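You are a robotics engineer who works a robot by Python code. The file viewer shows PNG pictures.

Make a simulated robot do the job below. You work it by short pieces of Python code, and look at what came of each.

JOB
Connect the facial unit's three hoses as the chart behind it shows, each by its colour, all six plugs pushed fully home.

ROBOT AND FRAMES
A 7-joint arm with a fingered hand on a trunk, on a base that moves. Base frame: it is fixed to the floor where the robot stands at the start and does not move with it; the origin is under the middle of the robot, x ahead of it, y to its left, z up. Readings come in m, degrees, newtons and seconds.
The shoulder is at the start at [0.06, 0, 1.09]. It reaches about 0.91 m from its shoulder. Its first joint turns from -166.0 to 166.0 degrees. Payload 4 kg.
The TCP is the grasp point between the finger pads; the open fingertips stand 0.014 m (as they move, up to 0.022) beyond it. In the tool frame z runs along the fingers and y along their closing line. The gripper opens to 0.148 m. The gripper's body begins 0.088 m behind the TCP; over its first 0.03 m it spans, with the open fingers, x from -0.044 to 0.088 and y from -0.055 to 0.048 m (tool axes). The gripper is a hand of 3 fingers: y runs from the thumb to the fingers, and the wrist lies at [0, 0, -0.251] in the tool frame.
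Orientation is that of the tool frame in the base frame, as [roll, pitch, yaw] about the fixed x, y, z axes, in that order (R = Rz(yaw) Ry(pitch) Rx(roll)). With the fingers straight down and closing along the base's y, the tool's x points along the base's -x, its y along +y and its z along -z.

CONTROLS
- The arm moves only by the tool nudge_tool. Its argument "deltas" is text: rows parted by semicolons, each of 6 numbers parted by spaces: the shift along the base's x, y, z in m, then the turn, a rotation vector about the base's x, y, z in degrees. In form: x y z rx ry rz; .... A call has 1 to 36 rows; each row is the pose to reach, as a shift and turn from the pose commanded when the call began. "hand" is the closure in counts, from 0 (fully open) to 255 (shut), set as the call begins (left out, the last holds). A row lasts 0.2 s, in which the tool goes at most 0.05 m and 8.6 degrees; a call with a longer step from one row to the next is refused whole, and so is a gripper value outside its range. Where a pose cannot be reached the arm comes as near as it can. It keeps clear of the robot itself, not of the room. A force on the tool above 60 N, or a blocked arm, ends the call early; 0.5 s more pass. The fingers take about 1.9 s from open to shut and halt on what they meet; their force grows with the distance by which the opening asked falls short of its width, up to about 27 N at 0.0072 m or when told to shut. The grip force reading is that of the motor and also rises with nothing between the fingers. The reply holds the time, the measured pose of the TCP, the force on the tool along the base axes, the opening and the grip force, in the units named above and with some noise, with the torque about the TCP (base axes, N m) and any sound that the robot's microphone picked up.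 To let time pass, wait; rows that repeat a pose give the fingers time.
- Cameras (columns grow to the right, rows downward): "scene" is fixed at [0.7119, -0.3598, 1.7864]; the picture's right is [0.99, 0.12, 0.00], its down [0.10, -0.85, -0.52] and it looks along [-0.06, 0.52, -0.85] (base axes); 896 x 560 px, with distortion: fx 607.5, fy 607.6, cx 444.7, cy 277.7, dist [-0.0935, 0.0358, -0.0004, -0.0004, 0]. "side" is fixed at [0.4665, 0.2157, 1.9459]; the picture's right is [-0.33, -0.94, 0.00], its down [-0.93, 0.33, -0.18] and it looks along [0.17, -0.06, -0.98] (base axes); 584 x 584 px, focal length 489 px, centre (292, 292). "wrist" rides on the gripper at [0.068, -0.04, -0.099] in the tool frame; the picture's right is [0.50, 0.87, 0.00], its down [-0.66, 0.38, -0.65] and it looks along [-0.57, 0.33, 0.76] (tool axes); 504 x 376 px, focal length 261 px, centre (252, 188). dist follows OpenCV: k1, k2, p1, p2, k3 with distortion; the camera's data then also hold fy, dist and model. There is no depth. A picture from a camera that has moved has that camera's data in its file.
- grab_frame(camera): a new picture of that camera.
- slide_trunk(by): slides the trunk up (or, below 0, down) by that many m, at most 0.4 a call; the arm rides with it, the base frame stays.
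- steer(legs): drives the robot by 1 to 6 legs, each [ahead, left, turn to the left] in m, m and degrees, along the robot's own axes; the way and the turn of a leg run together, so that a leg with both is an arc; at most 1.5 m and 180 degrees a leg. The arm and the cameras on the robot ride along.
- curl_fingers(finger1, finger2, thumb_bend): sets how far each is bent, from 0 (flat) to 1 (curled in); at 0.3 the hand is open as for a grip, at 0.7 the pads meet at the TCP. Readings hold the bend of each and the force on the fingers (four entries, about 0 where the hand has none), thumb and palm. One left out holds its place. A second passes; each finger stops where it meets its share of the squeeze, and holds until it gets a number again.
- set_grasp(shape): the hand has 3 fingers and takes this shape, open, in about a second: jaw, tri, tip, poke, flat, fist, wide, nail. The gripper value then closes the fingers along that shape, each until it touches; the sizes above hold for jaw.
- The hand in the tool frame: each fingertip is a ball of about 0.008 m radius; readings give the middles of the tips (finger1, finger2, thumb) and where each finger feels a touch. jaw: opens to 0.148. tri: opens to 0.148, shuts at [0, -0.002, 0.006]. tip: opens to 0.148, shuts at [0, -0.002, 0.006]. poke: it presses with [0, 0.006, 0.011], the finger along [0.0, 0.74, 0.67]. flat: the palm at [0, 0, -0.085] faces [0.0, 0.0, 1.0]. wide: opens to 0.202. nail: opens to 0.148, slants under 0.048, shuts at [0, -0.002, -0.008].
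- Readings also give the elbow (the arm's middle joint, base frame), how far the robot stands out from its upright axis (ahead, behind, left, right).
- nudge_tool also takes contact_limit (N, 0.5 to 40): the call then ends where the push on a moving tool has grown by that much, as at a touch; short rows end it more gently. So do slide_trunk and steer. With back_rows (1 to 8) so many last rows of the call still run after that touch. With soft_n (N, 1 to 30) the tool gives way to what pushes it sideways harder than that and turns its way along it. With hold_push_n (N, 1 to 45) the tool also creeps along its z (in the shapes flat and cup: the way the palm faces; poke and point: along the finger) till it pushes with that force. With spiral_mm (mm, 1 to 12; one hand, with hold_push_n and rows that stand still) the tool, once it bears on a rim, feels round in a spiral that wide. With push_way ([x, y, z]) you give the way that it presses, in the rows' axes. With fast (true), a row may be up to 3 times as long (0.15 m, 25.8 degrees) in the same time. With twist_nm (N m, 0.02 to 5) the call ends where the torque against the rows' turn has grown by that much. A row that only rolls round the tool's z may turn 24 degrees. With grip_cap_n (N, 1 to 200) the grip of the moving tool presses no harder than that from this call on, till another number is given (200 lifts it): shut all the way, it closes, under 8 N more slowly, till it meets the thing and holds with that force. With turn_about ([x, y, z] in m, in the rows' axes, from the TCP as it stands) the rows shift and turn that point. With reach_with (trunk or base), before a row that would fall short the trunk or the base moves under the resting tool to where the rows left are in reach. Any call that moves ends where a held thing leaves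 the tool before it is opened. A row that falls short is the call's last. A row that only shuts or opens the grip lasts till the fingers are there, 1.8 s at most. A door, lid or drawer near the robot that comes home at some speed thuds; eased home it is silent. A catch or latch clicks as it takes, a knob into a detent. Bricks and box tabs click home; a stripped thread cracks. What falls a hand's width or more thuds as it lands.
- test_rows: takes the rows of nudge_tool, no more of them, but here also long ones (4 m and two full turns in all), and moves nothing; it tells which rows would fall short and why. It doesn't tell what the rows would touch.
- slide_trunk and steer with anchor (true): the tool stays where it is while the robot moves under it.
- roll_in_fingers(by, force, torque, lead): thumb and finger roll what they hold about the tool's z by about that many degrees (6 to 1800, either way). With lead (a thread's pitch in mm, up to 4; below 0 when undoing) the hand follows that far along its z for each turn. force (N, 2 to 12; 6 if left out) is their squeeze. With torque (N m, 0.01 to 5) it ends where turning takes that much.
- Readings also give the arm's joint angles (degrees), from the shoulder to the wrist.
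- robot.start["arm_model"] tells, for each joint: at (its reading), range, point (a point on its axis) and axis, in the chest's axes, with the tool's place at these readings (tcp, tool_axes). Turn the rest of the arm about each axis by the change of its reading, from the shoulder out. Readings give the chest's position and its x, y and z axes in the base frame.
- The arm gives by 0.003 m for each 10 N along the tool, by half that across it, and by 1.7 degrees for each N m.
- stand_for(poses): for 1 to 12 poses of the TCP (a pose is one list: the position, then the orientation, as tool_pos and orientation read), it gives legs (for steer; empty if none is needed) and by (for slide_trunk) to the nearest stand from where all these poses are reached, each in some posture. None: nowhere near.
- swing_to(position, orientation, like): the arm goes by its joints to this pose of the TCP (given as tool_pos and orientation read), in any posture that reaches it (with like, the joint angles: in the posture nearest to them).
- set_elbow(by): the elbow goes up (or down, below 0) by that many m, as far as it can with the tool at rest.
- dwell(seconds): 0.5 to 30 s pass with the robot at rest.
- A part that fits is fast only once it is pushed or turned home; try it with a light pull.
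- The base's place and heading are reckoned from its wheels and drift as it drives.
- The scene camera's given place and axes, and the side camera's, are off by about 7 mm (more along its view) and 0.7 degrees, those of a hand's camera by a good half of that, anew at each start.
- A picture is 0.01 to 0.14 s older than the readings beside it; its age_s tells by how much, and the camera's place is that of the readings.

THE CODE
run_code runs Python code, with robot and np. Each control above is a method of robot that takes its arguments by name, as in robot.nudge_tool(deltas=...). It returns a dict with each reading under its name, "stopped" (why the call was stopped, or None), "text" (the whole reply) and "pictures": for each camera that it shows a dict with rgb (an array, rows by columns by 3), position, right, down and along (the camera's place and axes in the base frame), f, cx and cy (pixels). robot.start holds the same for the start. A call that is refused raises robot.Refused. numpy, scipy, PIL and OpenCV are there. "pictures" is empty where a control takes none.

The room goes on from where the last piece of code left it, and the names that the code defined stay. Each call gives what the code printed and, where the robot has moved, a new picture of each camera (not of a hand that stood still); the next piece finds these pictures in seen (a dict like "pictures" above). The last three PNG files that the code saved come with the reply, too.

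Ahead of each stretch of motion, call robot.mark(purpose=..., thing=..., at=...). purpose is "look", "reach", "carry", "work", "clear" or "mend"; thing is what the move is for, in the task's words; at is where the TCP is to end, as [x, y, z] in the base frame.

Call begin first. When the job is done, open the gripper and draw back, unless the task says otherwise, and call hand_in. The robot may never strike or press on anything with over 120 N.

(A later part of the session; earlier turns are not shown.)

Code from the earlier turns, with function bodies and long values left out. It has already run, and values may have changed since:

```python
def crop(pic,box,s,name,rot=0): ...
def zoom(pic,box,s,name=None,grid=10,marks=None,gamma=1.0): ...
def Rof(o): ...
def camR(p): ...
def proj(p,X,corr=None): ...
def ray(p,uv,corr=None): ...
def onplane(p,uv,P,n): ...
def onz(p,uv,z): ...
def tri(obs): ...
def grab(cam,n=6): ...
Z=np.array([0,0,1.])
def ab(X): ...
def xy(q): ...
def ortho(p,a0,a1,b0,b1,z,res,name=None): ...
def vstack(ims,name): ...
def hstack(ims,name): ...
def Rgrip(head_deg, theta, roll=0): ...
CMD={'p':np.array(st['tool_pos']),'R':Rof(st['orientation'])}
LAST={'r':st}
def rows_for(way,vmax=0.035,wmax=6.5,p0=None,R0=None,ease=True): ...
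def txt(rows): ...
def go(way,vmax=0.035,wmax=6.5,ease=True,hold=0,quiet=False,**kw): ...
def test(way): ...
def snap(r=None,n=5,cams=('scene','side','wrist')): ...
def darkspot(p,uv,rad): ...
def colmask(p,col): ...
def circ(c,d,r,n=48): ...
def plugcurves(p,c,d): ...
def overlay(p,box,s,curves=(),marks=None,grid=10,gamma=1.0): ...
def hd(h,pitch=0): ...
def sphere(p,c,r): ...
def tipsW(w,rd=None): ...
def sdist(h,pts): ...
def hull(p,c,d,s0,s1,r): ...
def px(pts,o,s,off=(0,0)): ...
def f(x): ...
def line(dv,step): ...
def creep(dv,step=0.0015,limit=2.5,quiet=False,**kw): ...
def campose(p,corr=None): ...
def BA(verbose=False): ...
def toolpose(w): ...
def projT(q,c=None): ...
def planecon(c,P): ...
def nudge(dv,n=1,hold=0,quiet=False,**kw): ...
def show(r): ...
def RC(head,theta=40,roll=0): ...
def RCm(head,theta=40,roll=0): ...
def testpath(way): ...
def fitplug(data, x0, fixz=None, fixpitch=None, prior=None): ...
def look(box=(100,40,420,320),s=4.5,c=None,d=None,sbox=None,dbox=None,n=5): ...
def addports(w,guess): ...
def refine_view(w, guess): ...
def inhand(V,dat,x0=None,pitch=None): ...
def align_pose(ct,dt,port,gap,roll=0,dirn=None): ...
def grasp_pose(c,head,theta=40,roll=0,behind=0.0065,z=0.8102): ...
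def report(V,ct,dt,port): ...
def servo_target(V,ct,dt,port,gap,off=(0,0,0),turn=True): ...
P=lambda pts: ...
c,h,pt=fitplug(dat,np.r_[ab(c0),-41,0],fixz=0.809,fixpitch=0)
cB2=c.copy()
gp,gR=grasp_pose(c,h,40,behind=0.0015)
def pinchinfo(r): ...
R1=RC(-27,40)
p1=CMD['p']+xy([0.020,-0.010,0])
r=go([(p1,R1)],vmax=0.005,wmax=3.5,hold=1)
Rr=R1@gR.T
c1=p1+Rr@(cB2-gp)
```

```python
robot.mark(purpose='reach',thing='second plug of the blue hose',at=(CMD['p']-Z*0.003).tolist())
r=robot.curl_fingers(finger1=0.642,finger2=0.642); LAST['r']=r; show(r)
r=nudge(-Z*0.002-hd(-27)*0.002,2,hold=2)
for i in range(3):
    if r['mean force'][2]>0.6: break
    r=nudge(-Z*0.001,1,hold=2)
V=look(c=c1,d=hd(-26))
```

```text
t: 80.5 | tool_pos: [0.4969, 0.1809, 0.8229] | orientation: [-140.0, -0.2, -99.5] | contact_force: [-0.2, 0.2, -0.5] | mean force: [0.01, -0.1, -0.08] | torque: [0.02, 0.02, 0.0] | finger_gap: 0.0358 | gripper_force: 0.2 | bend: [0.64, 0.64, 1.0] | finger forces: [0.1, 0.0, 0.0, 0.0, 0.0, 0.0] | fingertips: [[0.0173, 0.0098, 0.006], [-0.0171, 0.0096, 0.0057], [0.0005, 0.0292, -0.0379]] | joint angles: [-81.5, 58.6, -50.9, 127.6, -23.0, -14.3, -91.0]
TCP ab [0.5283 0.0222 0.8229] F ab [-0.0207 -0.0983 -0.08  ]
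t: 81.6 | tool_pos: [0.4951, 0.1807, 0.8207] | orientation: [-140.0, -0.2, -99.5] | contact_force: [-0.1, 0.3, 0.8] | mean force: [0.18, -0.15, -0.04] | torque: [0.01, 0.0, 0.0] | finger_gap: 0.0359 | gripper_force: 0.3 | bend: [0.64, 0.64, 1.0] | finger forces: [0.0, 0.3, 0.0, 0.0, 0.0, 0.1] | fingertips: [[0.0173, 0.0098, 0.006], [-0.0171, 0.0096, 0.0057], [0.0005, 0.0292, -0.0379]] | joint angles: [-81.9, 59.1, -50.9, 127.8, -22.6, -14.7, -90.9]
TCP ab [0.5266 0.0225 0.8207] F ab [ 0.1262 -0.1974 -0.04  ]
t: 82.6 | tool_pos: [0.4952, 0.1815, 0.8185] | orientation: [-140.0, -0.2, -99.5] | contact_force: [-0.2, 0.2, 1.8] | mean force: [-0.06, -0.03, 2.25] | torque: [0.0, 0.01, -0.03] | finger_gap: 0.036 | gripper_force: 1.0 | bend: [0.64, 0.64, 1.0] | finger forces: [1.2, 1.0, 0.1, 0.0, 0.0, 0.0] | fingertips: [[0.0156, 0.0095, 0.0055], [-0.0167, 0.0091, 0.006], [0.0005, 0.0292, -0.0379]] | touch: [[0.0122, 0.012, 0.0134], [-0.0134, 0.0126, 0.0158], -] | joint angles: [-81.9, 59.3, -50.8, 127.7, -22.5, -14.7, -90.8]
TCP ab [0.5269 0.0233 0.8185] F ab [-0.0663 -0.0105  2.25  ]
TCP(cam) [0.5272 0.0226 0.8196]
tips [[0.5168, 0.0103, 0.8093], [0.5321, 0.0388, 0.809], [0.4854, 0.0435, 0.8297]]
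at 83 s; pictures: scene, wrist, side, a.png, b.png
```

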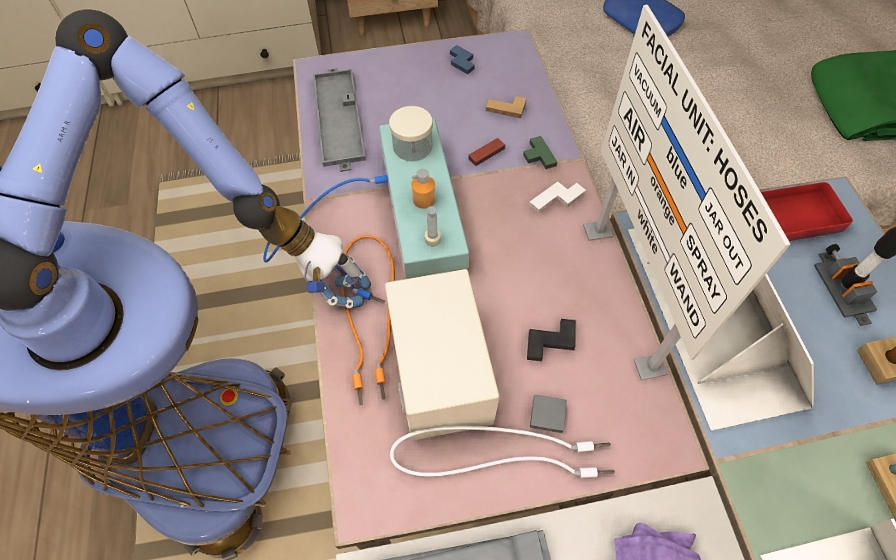

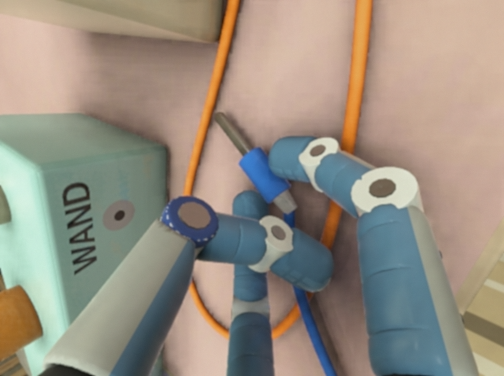

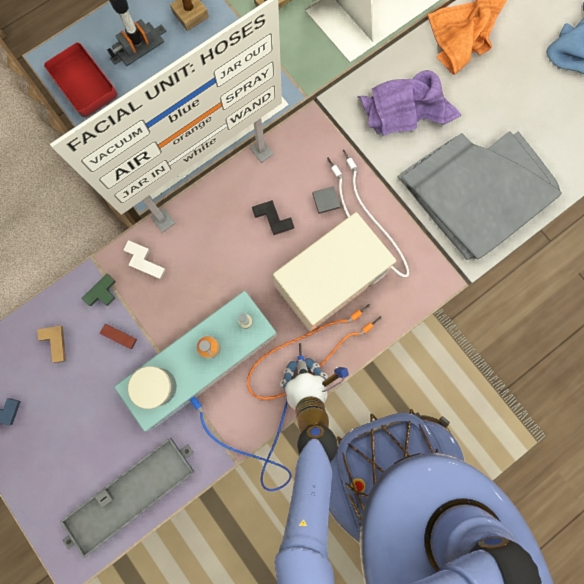

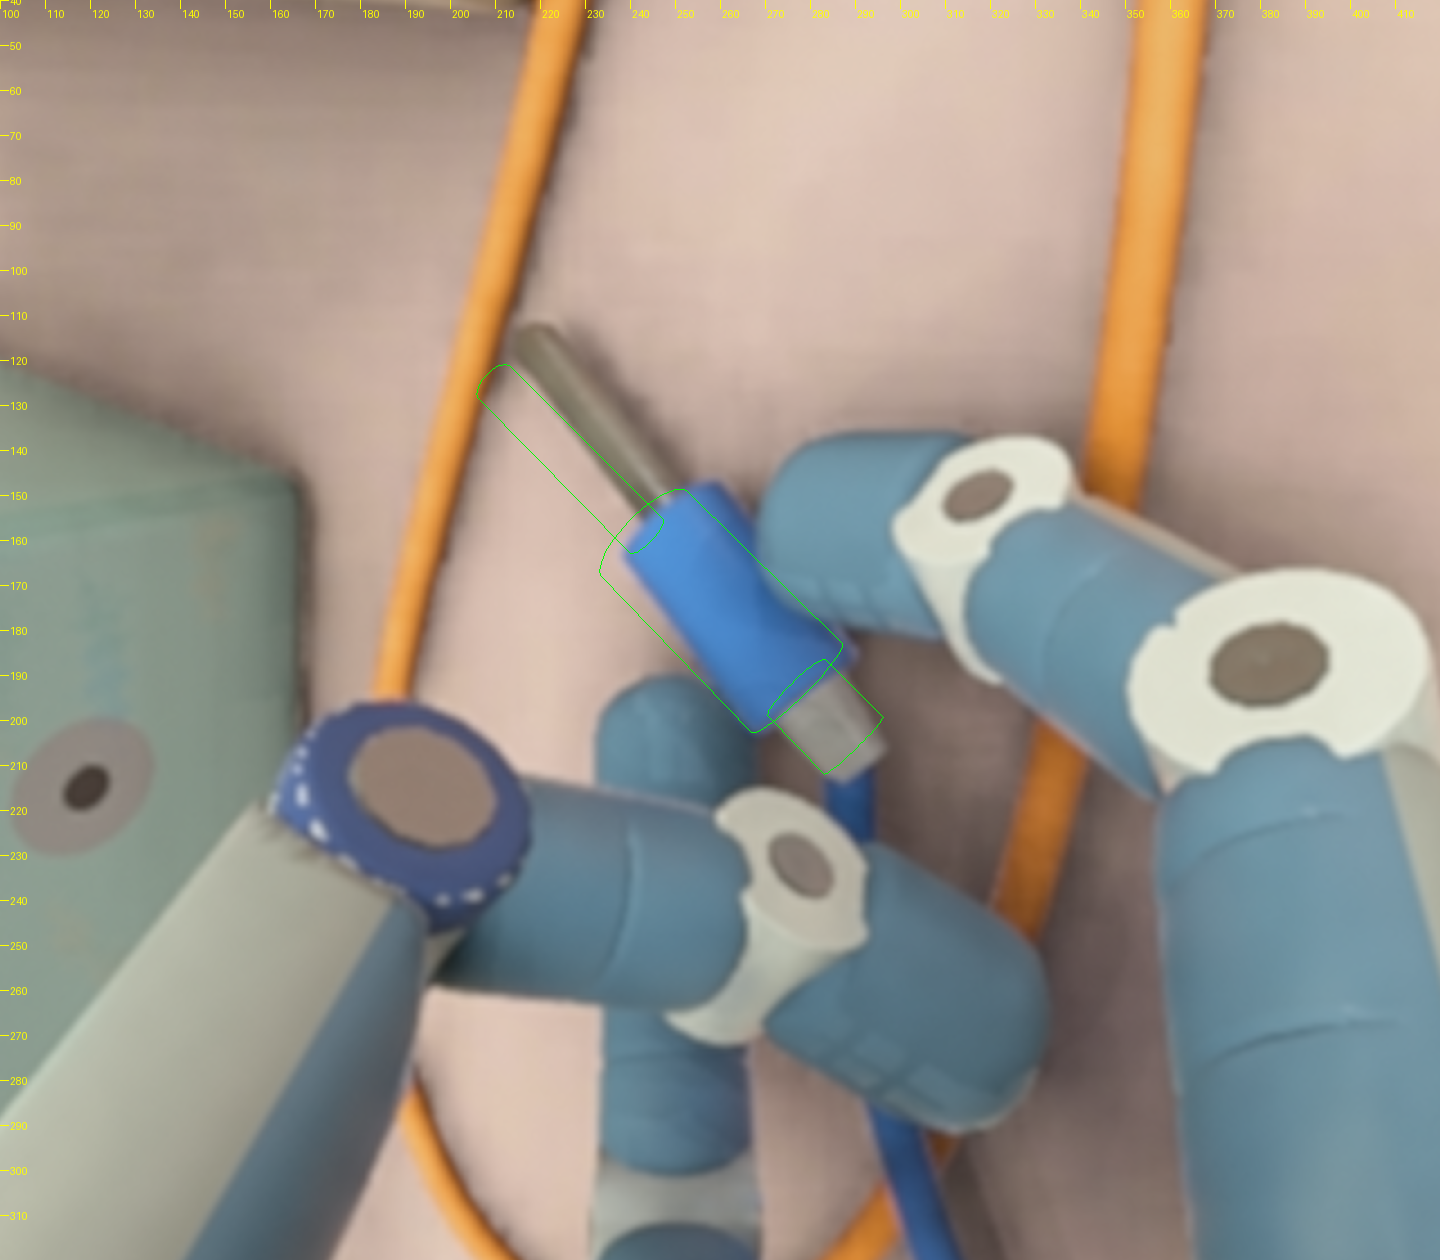

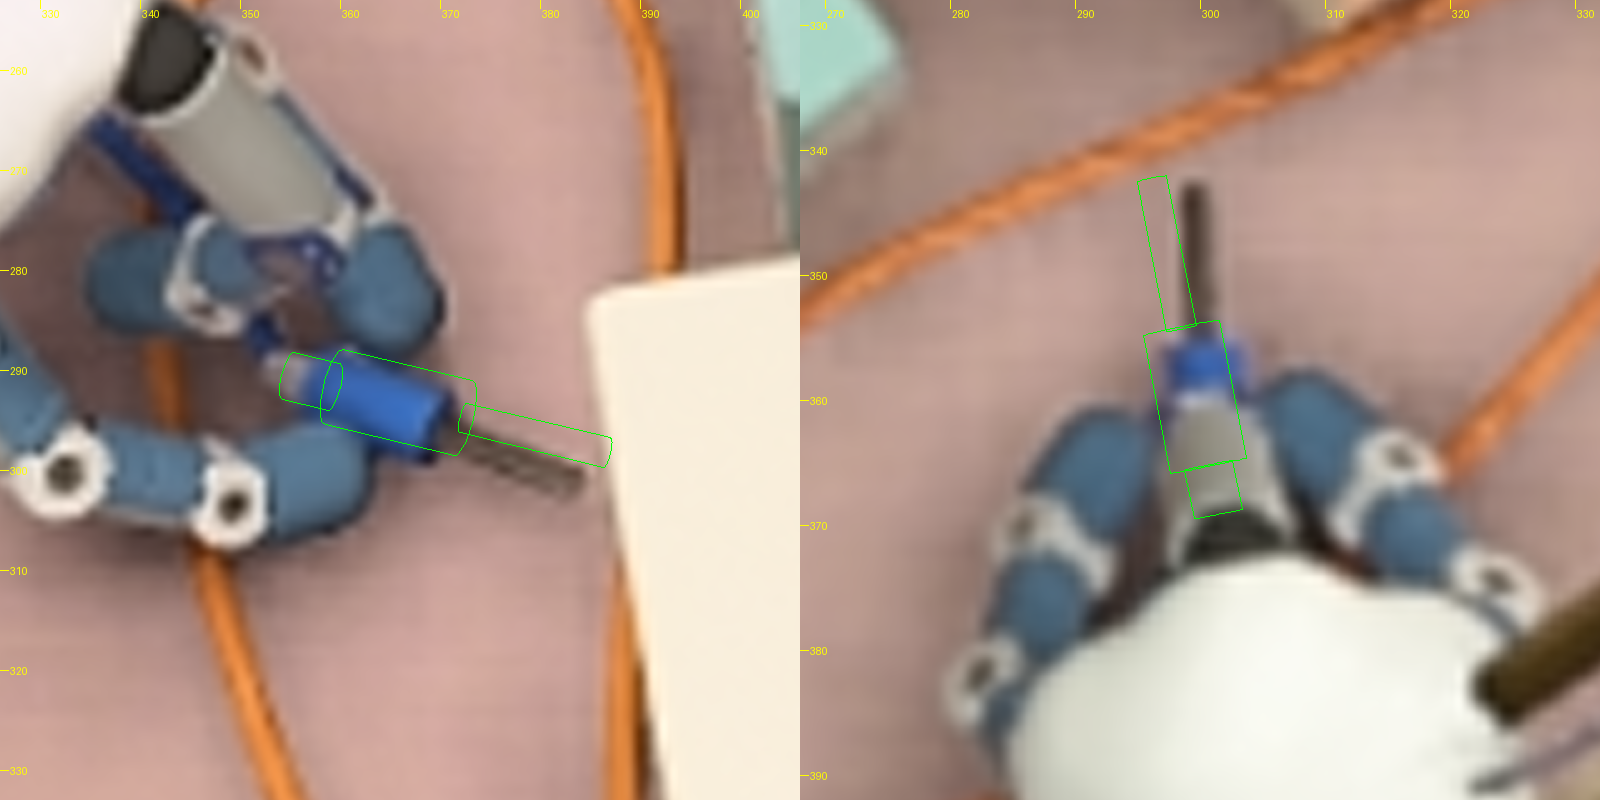

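```python
w=V['wrist']; refine_view(w,[('WAND',6)])
dat=[(w,'b',P([(628,562),(680,635),(745,718),(655,520),(705,482),(750,525),(853,650)])),(w,'p',P([(520,358),(580,435),(635,505),(560,335),(620,412),(670,480)])),(w,'t',P([(530,332)]))]
c,h,pt=fitplug(dat,np.r_[ab(c1),-34,0],fixz=0.809,fixpitch=0)
T_,R_=toolpose(w); gp,gR=grasp_pose(c,-32,40,behind=0.004); dv=gp-T_; dv[2]=0.0004; print(ab(dv))
r=go([(CMD['p']+dv,gR)],vmax=0.004,wmax=3,hold=2)
r=robot.curl_fingers(finger1=0.672,finger2=0.672); LAST['r']=r; show(r); pinchinfo(r)
V=look(c=c,d=hd(h))
```

```text
view corr mm [-0.5856  1.0412  0.1861] [0.03 0.19]
plug [  0.5257   0.0221   0.8092 -35.3938   0.8766] sd [0.0003 0.0002 0.0004 0.3745 0.423 ] res [-0.2  0.2 -0.3 -1.1  0.  -0.9  0.3 -0.  -0.4 -0.8 -0.4 -0.1 -0.5  0.7  0.9  0.2  0.9]
[-0.0034 -0.0001  0.0004]
t: 84.1 | tool_pos: [0.4924, 0.1804, 0.8254] | orientation: [-139.9, -0.3, -104.3] | contact_force: [-0.1, -0.2, 0.0] | mean force: [0.39, -0.12, 0.87] | torque: [-0.03, 0.04, 0.02] | finger_gap: 0.0363 | gripper_force: 0.0 | bend: [0.64, 0.64, 1.0] | finger forces: [0.0, 0.0, 0.1, 0.1, 0.1, 0.0] | fingertips: [[0.0177, 0.0102, 0.0061], [-0.0168, 0.009, 0.0062], [0.0005, 0.0292, -0.0379]] | joint angles: [-82.4, 57.8, -50.1, 126.6, -21.1, -8.7, -88.6] | stopped in row 6: the held thing left the tool; the commanded pose is now the measured one
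TCP ab [0.5239 0.0231 0.8254] F ab [ 0.3355 -0.2323  0.87  ]
t: 85.3 | tool_pos: [0.4924, 0.1805, 0.8254] | orientation: [-139.9, -0.3, -104.3] | contact_force: [-0.7, 0.2, 0.9] | mean force: [-0.15, 0.04, -0.06] | torque: [-0.01, 0.03, -0.01] | finger_gap: 0.0353 | gripper_force: 1.5 | bend: [0.67, 0.68, 1.0] | finger forces: [1.2, 1.5, 0.0, 0.1, 0.0, 0.1] | fingertips: [[0.0113, 0.007, 0.006], [-0.0114, 0.0063, 0.0048], [0.0005, 0.0292, -0.0379]] | touch: [[0.0069, 0.009, 0.0108], [-0.0055, 0.0083, 0.0112], -] | joint angles: [-82.5, 57.8, -50.1, 126.5, -21.1, -8.7, -88.6]
TCP ab [0.5239 0.0232 0.8254] F ab [-0.1309  0.0835 -0.06  ]
0 tip [0.5167 0.0143 0.8164] touch [0.5203 0.0172 0.8114] touch-tip tool [-4.4  2.   4.8] up -5.0
1 tip [0.5285 0.0337 0.8176] touch [0.5275 0.0273 0.8115] touch-tip tool [5.9 2.  6.4] up -6.2
TCP(cam) [0.5222 0.0228 0.8263]
tips [[0.5149, 0.014, 0.8172], [0.5268, 0.0334, 0.8185], [0.4823, 0.0472, 0.8365]]
at 85 s; pictures: scene, wrist, side, a.png, b.png
```

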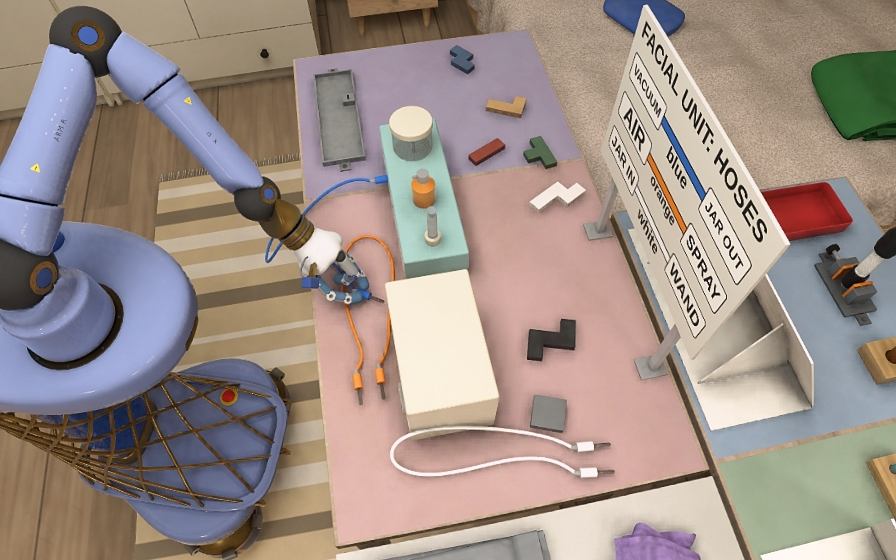

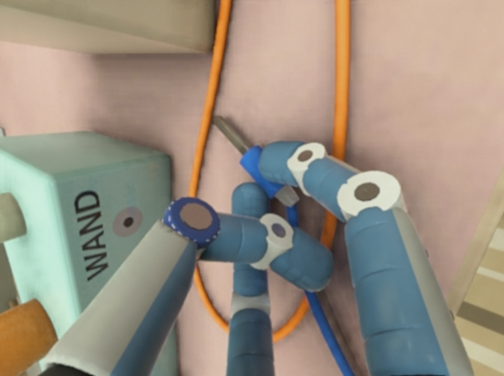

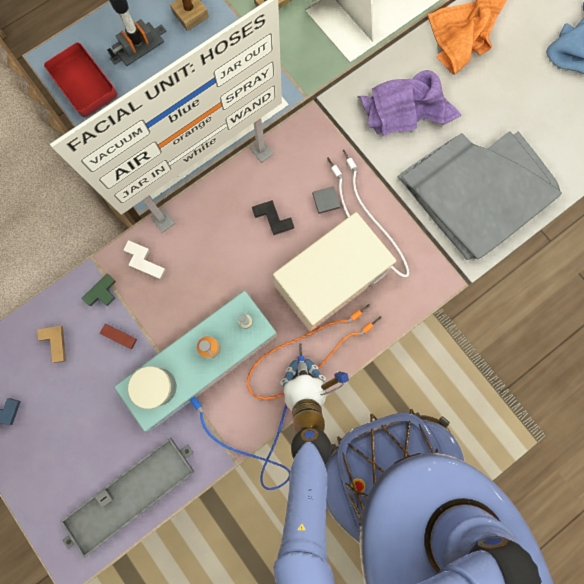

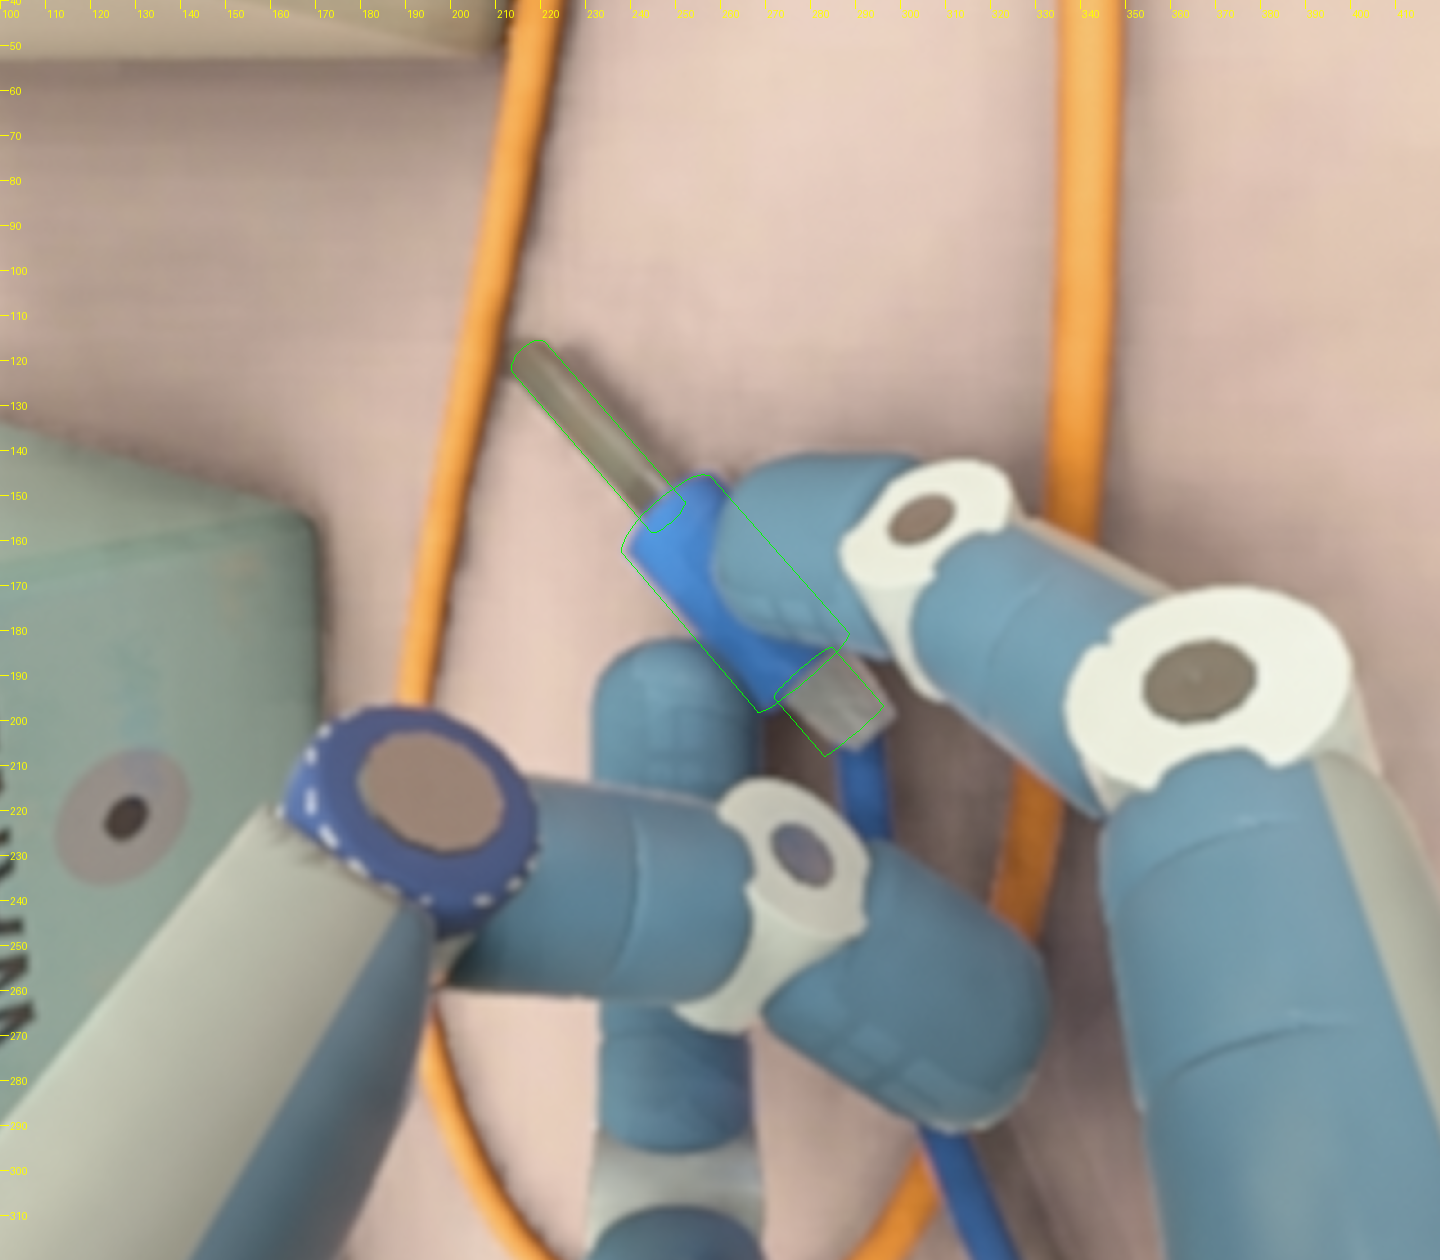

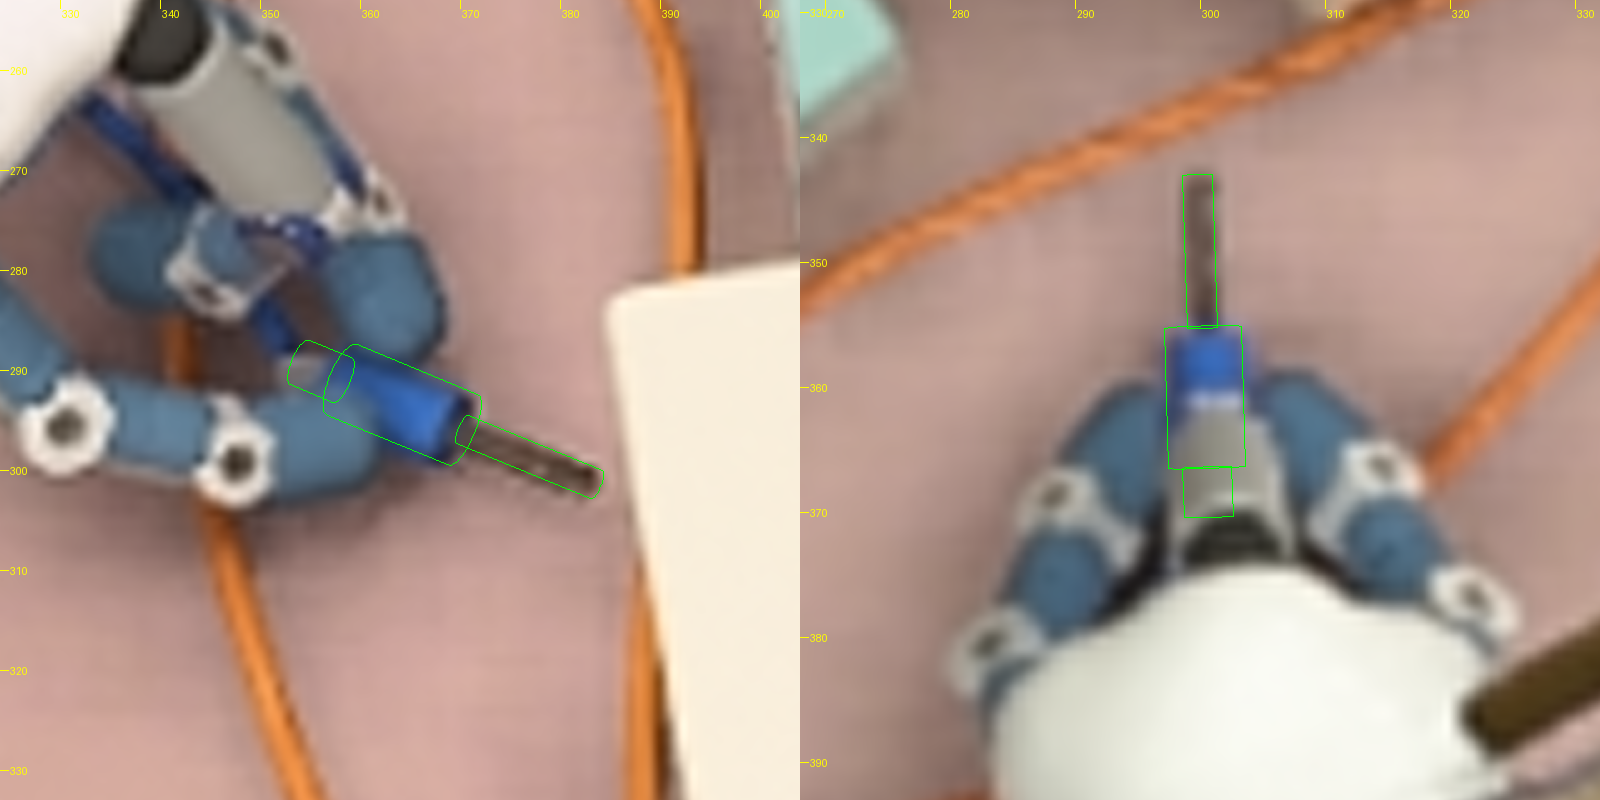

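```python
robot.mark(purpose='mend',thing='second plug of the blue hose',at=(CMD['p']-Z*0.006).tolist())
r=robot.curl_fingers(finger1=0.642,finger2=0.642); LAST['r']=r; show(r)
r=nudge(-Z*0.0055,3,hold=2)
for i in range(2):
    if r['stopped'] or r['mean force'][2]>0.5: break
    r=nudge(-Z*0.0008,1,hold=2)
V=look(c=c,d=hd(h))
```

```text
t: 86.2 | tool_pos: [0.4924, 0.1804, 0.8254] | orientation: [-139.9, -0.3, -104.3] | contact_force: [0.0, 0.1, 0.3] | mean force: [-0.05, -0.15, 0.0] | torque: [0.01, 0.0, -0.01] | finger_gap: 0.0372 | gripper_force: 0.1 | bend: [0.64, 0.64, 1.0] | finger forces: [0.1, 0.1, 0.0, 0.0, 0.1, 0.0] | fingertips: [[0.0173, 0.0096, 0.0054], [-0.017, 0.0102, 0.0057], [0.0007, 0.0283, -0.0403]] | joint angles: [-82.5, 57.8, -50.2, 126.5, -21.1, -8.7, -88.6]
TCP ab [0.5239 0.0231 0.8254] F ab [-0.093  -0.1279  0.    ]
t: 87.7 | tool_pos: [0.4914, 0.1795, 0.82] | orientation: [-139.9, -0.2, -104.3] | contact_force: [-0.5, -0.7, 4.2] | mean force: [-0.38, -0.05, 2.65] | torque: [-0.02, 0.01, 0.01] | finger_gap: 0.0358 | gripper_force: 2.4 | bend: [0.64, 0.64, 1.0] | finger forces: [1.8, 2.8, 0.0, 0.1, 0.0, 0.1] | fingertips: [[0.0159, 0.0087, 0.0063], [-0.0154, 0.0088, 0.006], [0.0005, 0.0293, -0.0389]] | touch: [[0.0133, 0.0129, 0.015], [-0.0128, 0.0121, 0.0152], -] | joint angles: [-82.3, 58.8, -49.9, 126.3, -20.7, -9.3, -88.3]
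TCP ab [0.5227 0.0225 0.82  ] F ab [-0.3773  0.0672  2.65  ]
TCP(cam) [0.5223 0.0219 0.8204]
tips [[0.5116, 0.0098, 0.81], [0.528, 0.0365, 0.8101], [0.4818, 0.0467, 0.8312]]
at 88 s; pictures: scene, wrist, side, a.png, b.png
```

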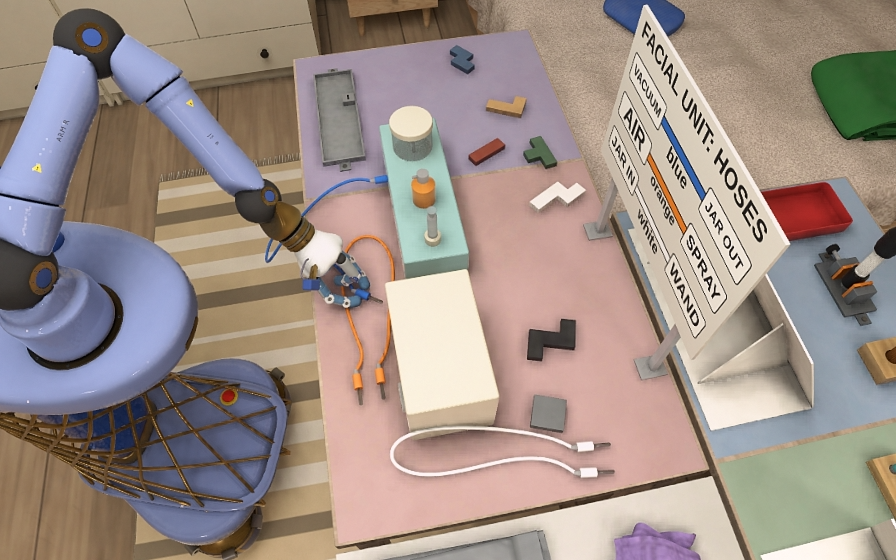

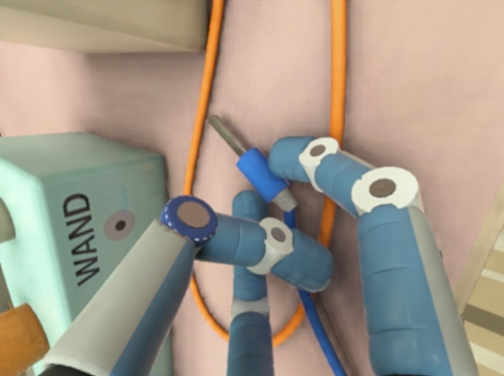

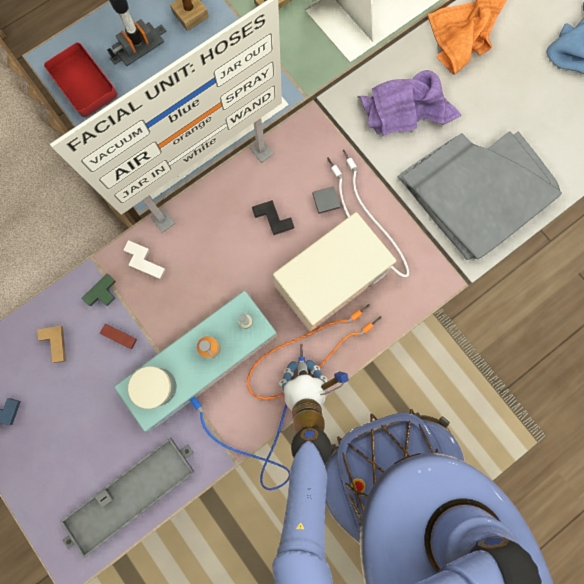

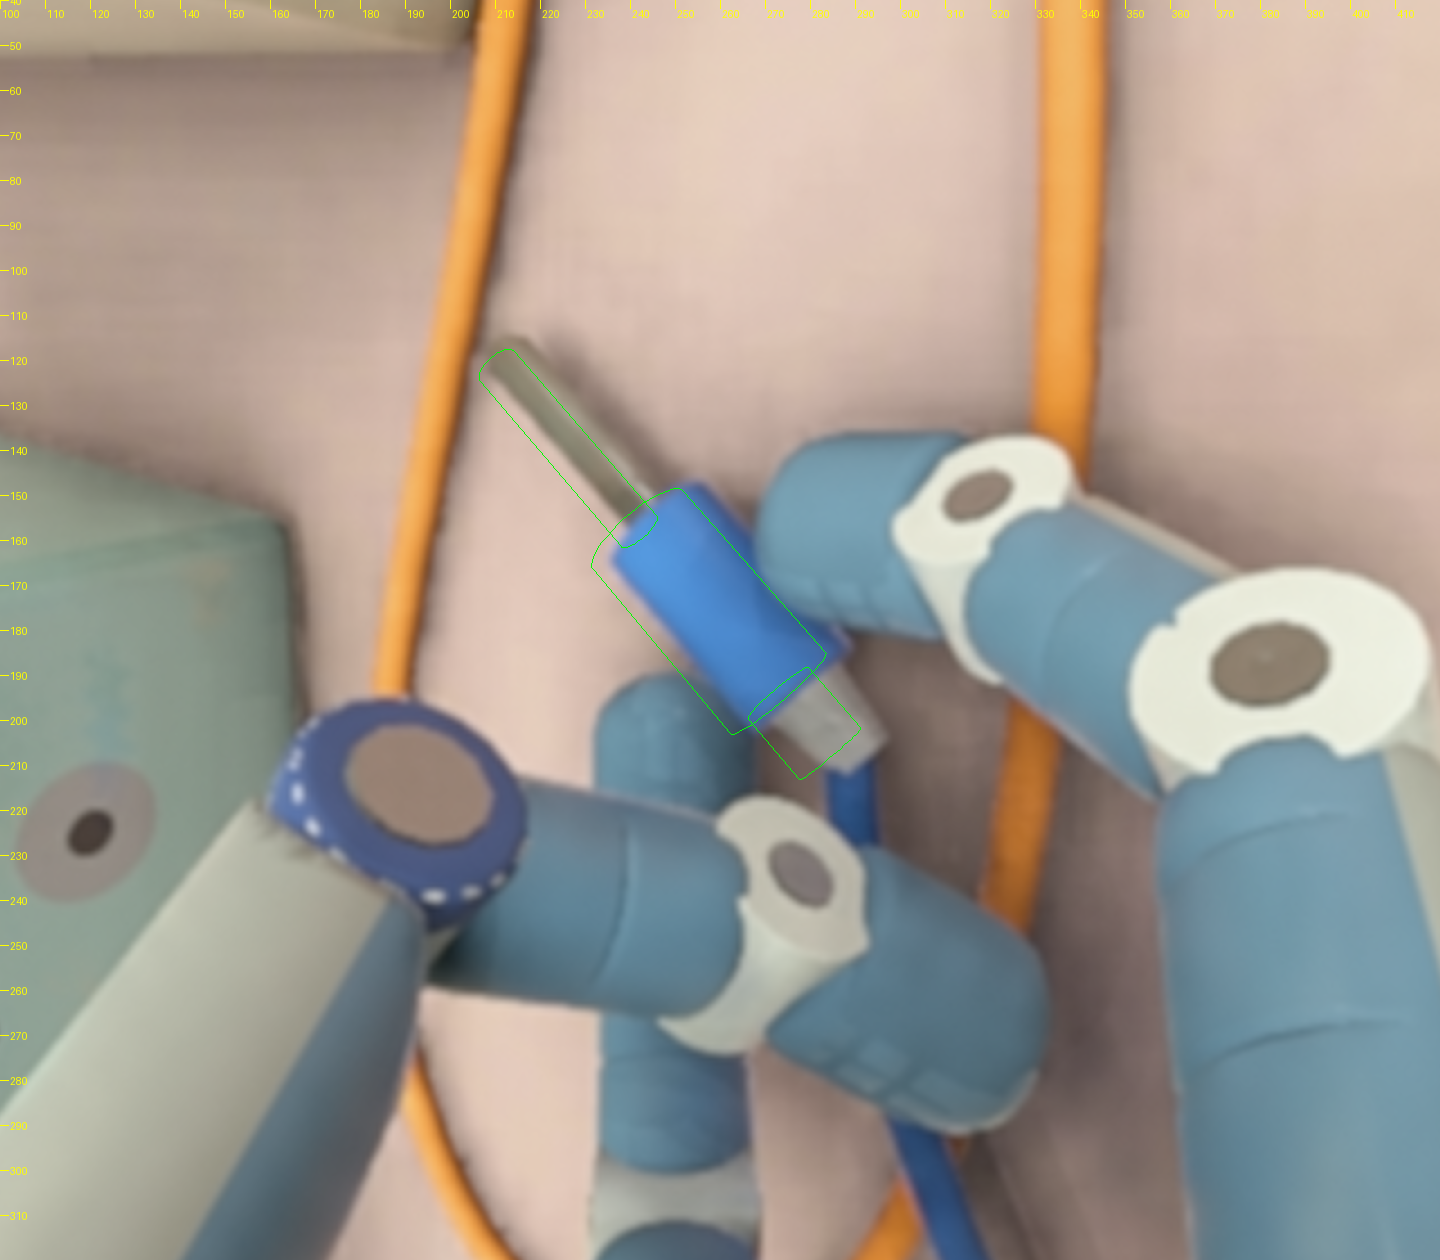

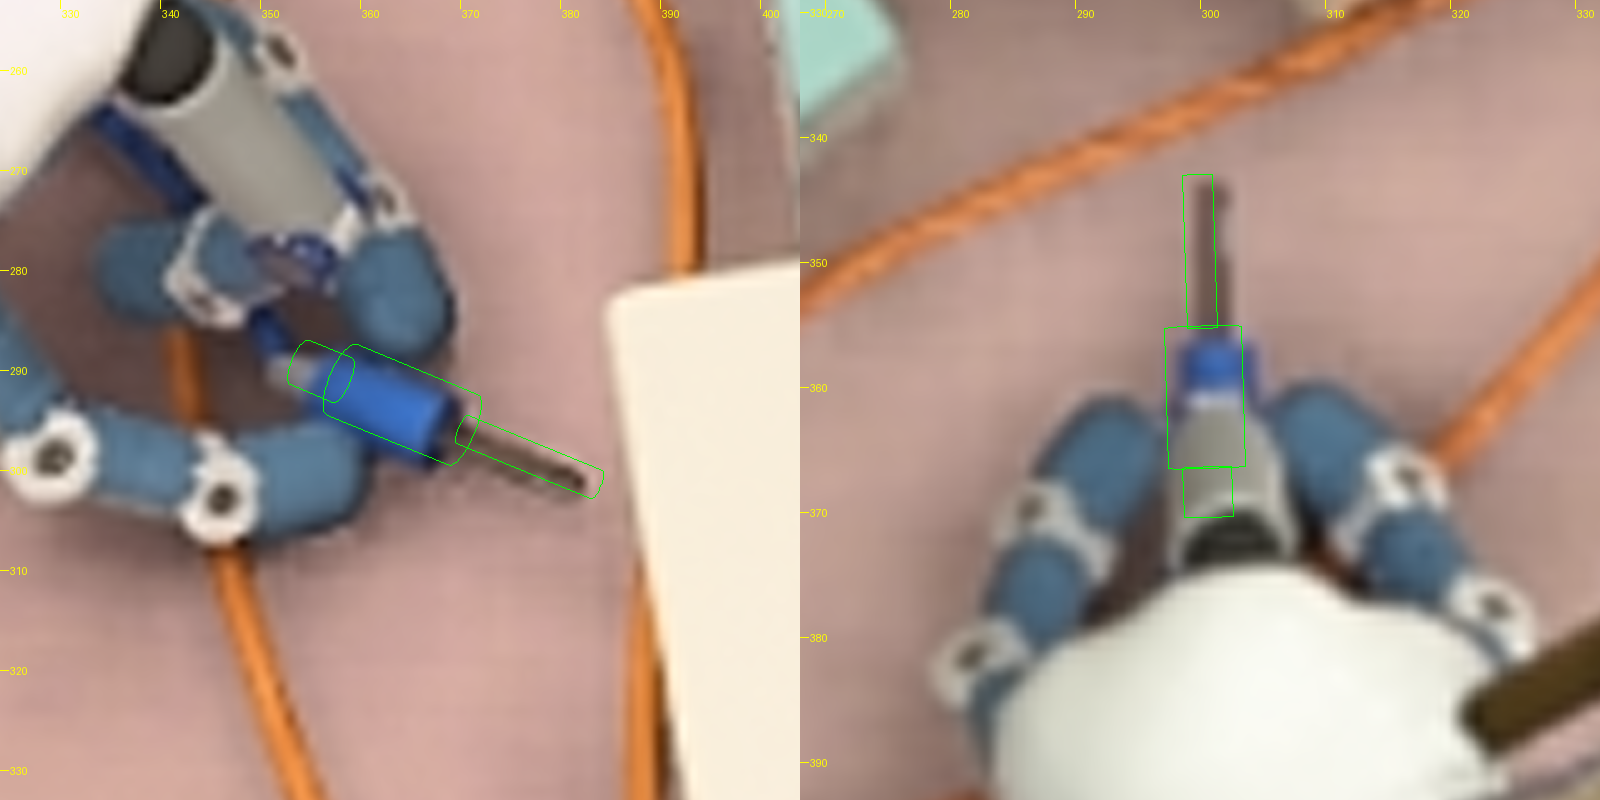

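```python
robot.mark(purpose='reach',thing='second plug of the blue hose',at=CMD['p'].tolist())
r=robot.curl_fingers(finger1=0.672,finger2=0.672); LAST['r']=r; show(r); pinchinfo(r)
V=look(c=c,d=hd(h))
```

```text
t: 89.0 | tool_pos: [0.4927, 0.1795, 0.8194] | orientation: [-139.8, -0.2, -104.4] | contact_force: [0.4, -0.6, 6.0] | mean force: [0.1, 0.29, 3.75] | torque: [0.0, -0.03, 0.01] | finger_gap: 0.0347 | gripper_force: 7.0 | bend: [0.65, 0.66, 1.0] | finger forces: [6.3, 6.9, 0.0, 0.1, 0.0, 0.0] | fingertips: [[0.0123, 0.01, 0.0056], [-0.0121, 0.0115, 0.0053], [0.0005, 0.0293, -0.0389]] | touch: [[0.0077, 0.0122, 0.0085], [-0.0074, 0.0121, 0.0095], -] | joint angles: [-82.3, 58.9, -49.9, 126.2, -20.7, -9.3, -88.3]
TCP ab [0.5239 0.0221 0.8194] F ab [0.183  0.2462 3.75  ]
0 tip [0.514  0.0138 0.8087] touch [0.5166 0.0176 0.8051] touch-tip tool [-4.6  2.2  2.9] up -3.7
1 tip [0.5258 0.0352 0.8079] touch [0.5252 0.03   0.8043] touch-tip tool [4.7 0.6 4.2] up -3.6
TCP(cam) [0.5234 0.0218 0.8206]
tips [[0.5134, 0.0134, 0.81], [0.5252, 0.0348, 0.8091], [0.4829, 0.0466, 0.8314]]
at 89 s; pictures: scene, wrist, side, a.png, b.png
```

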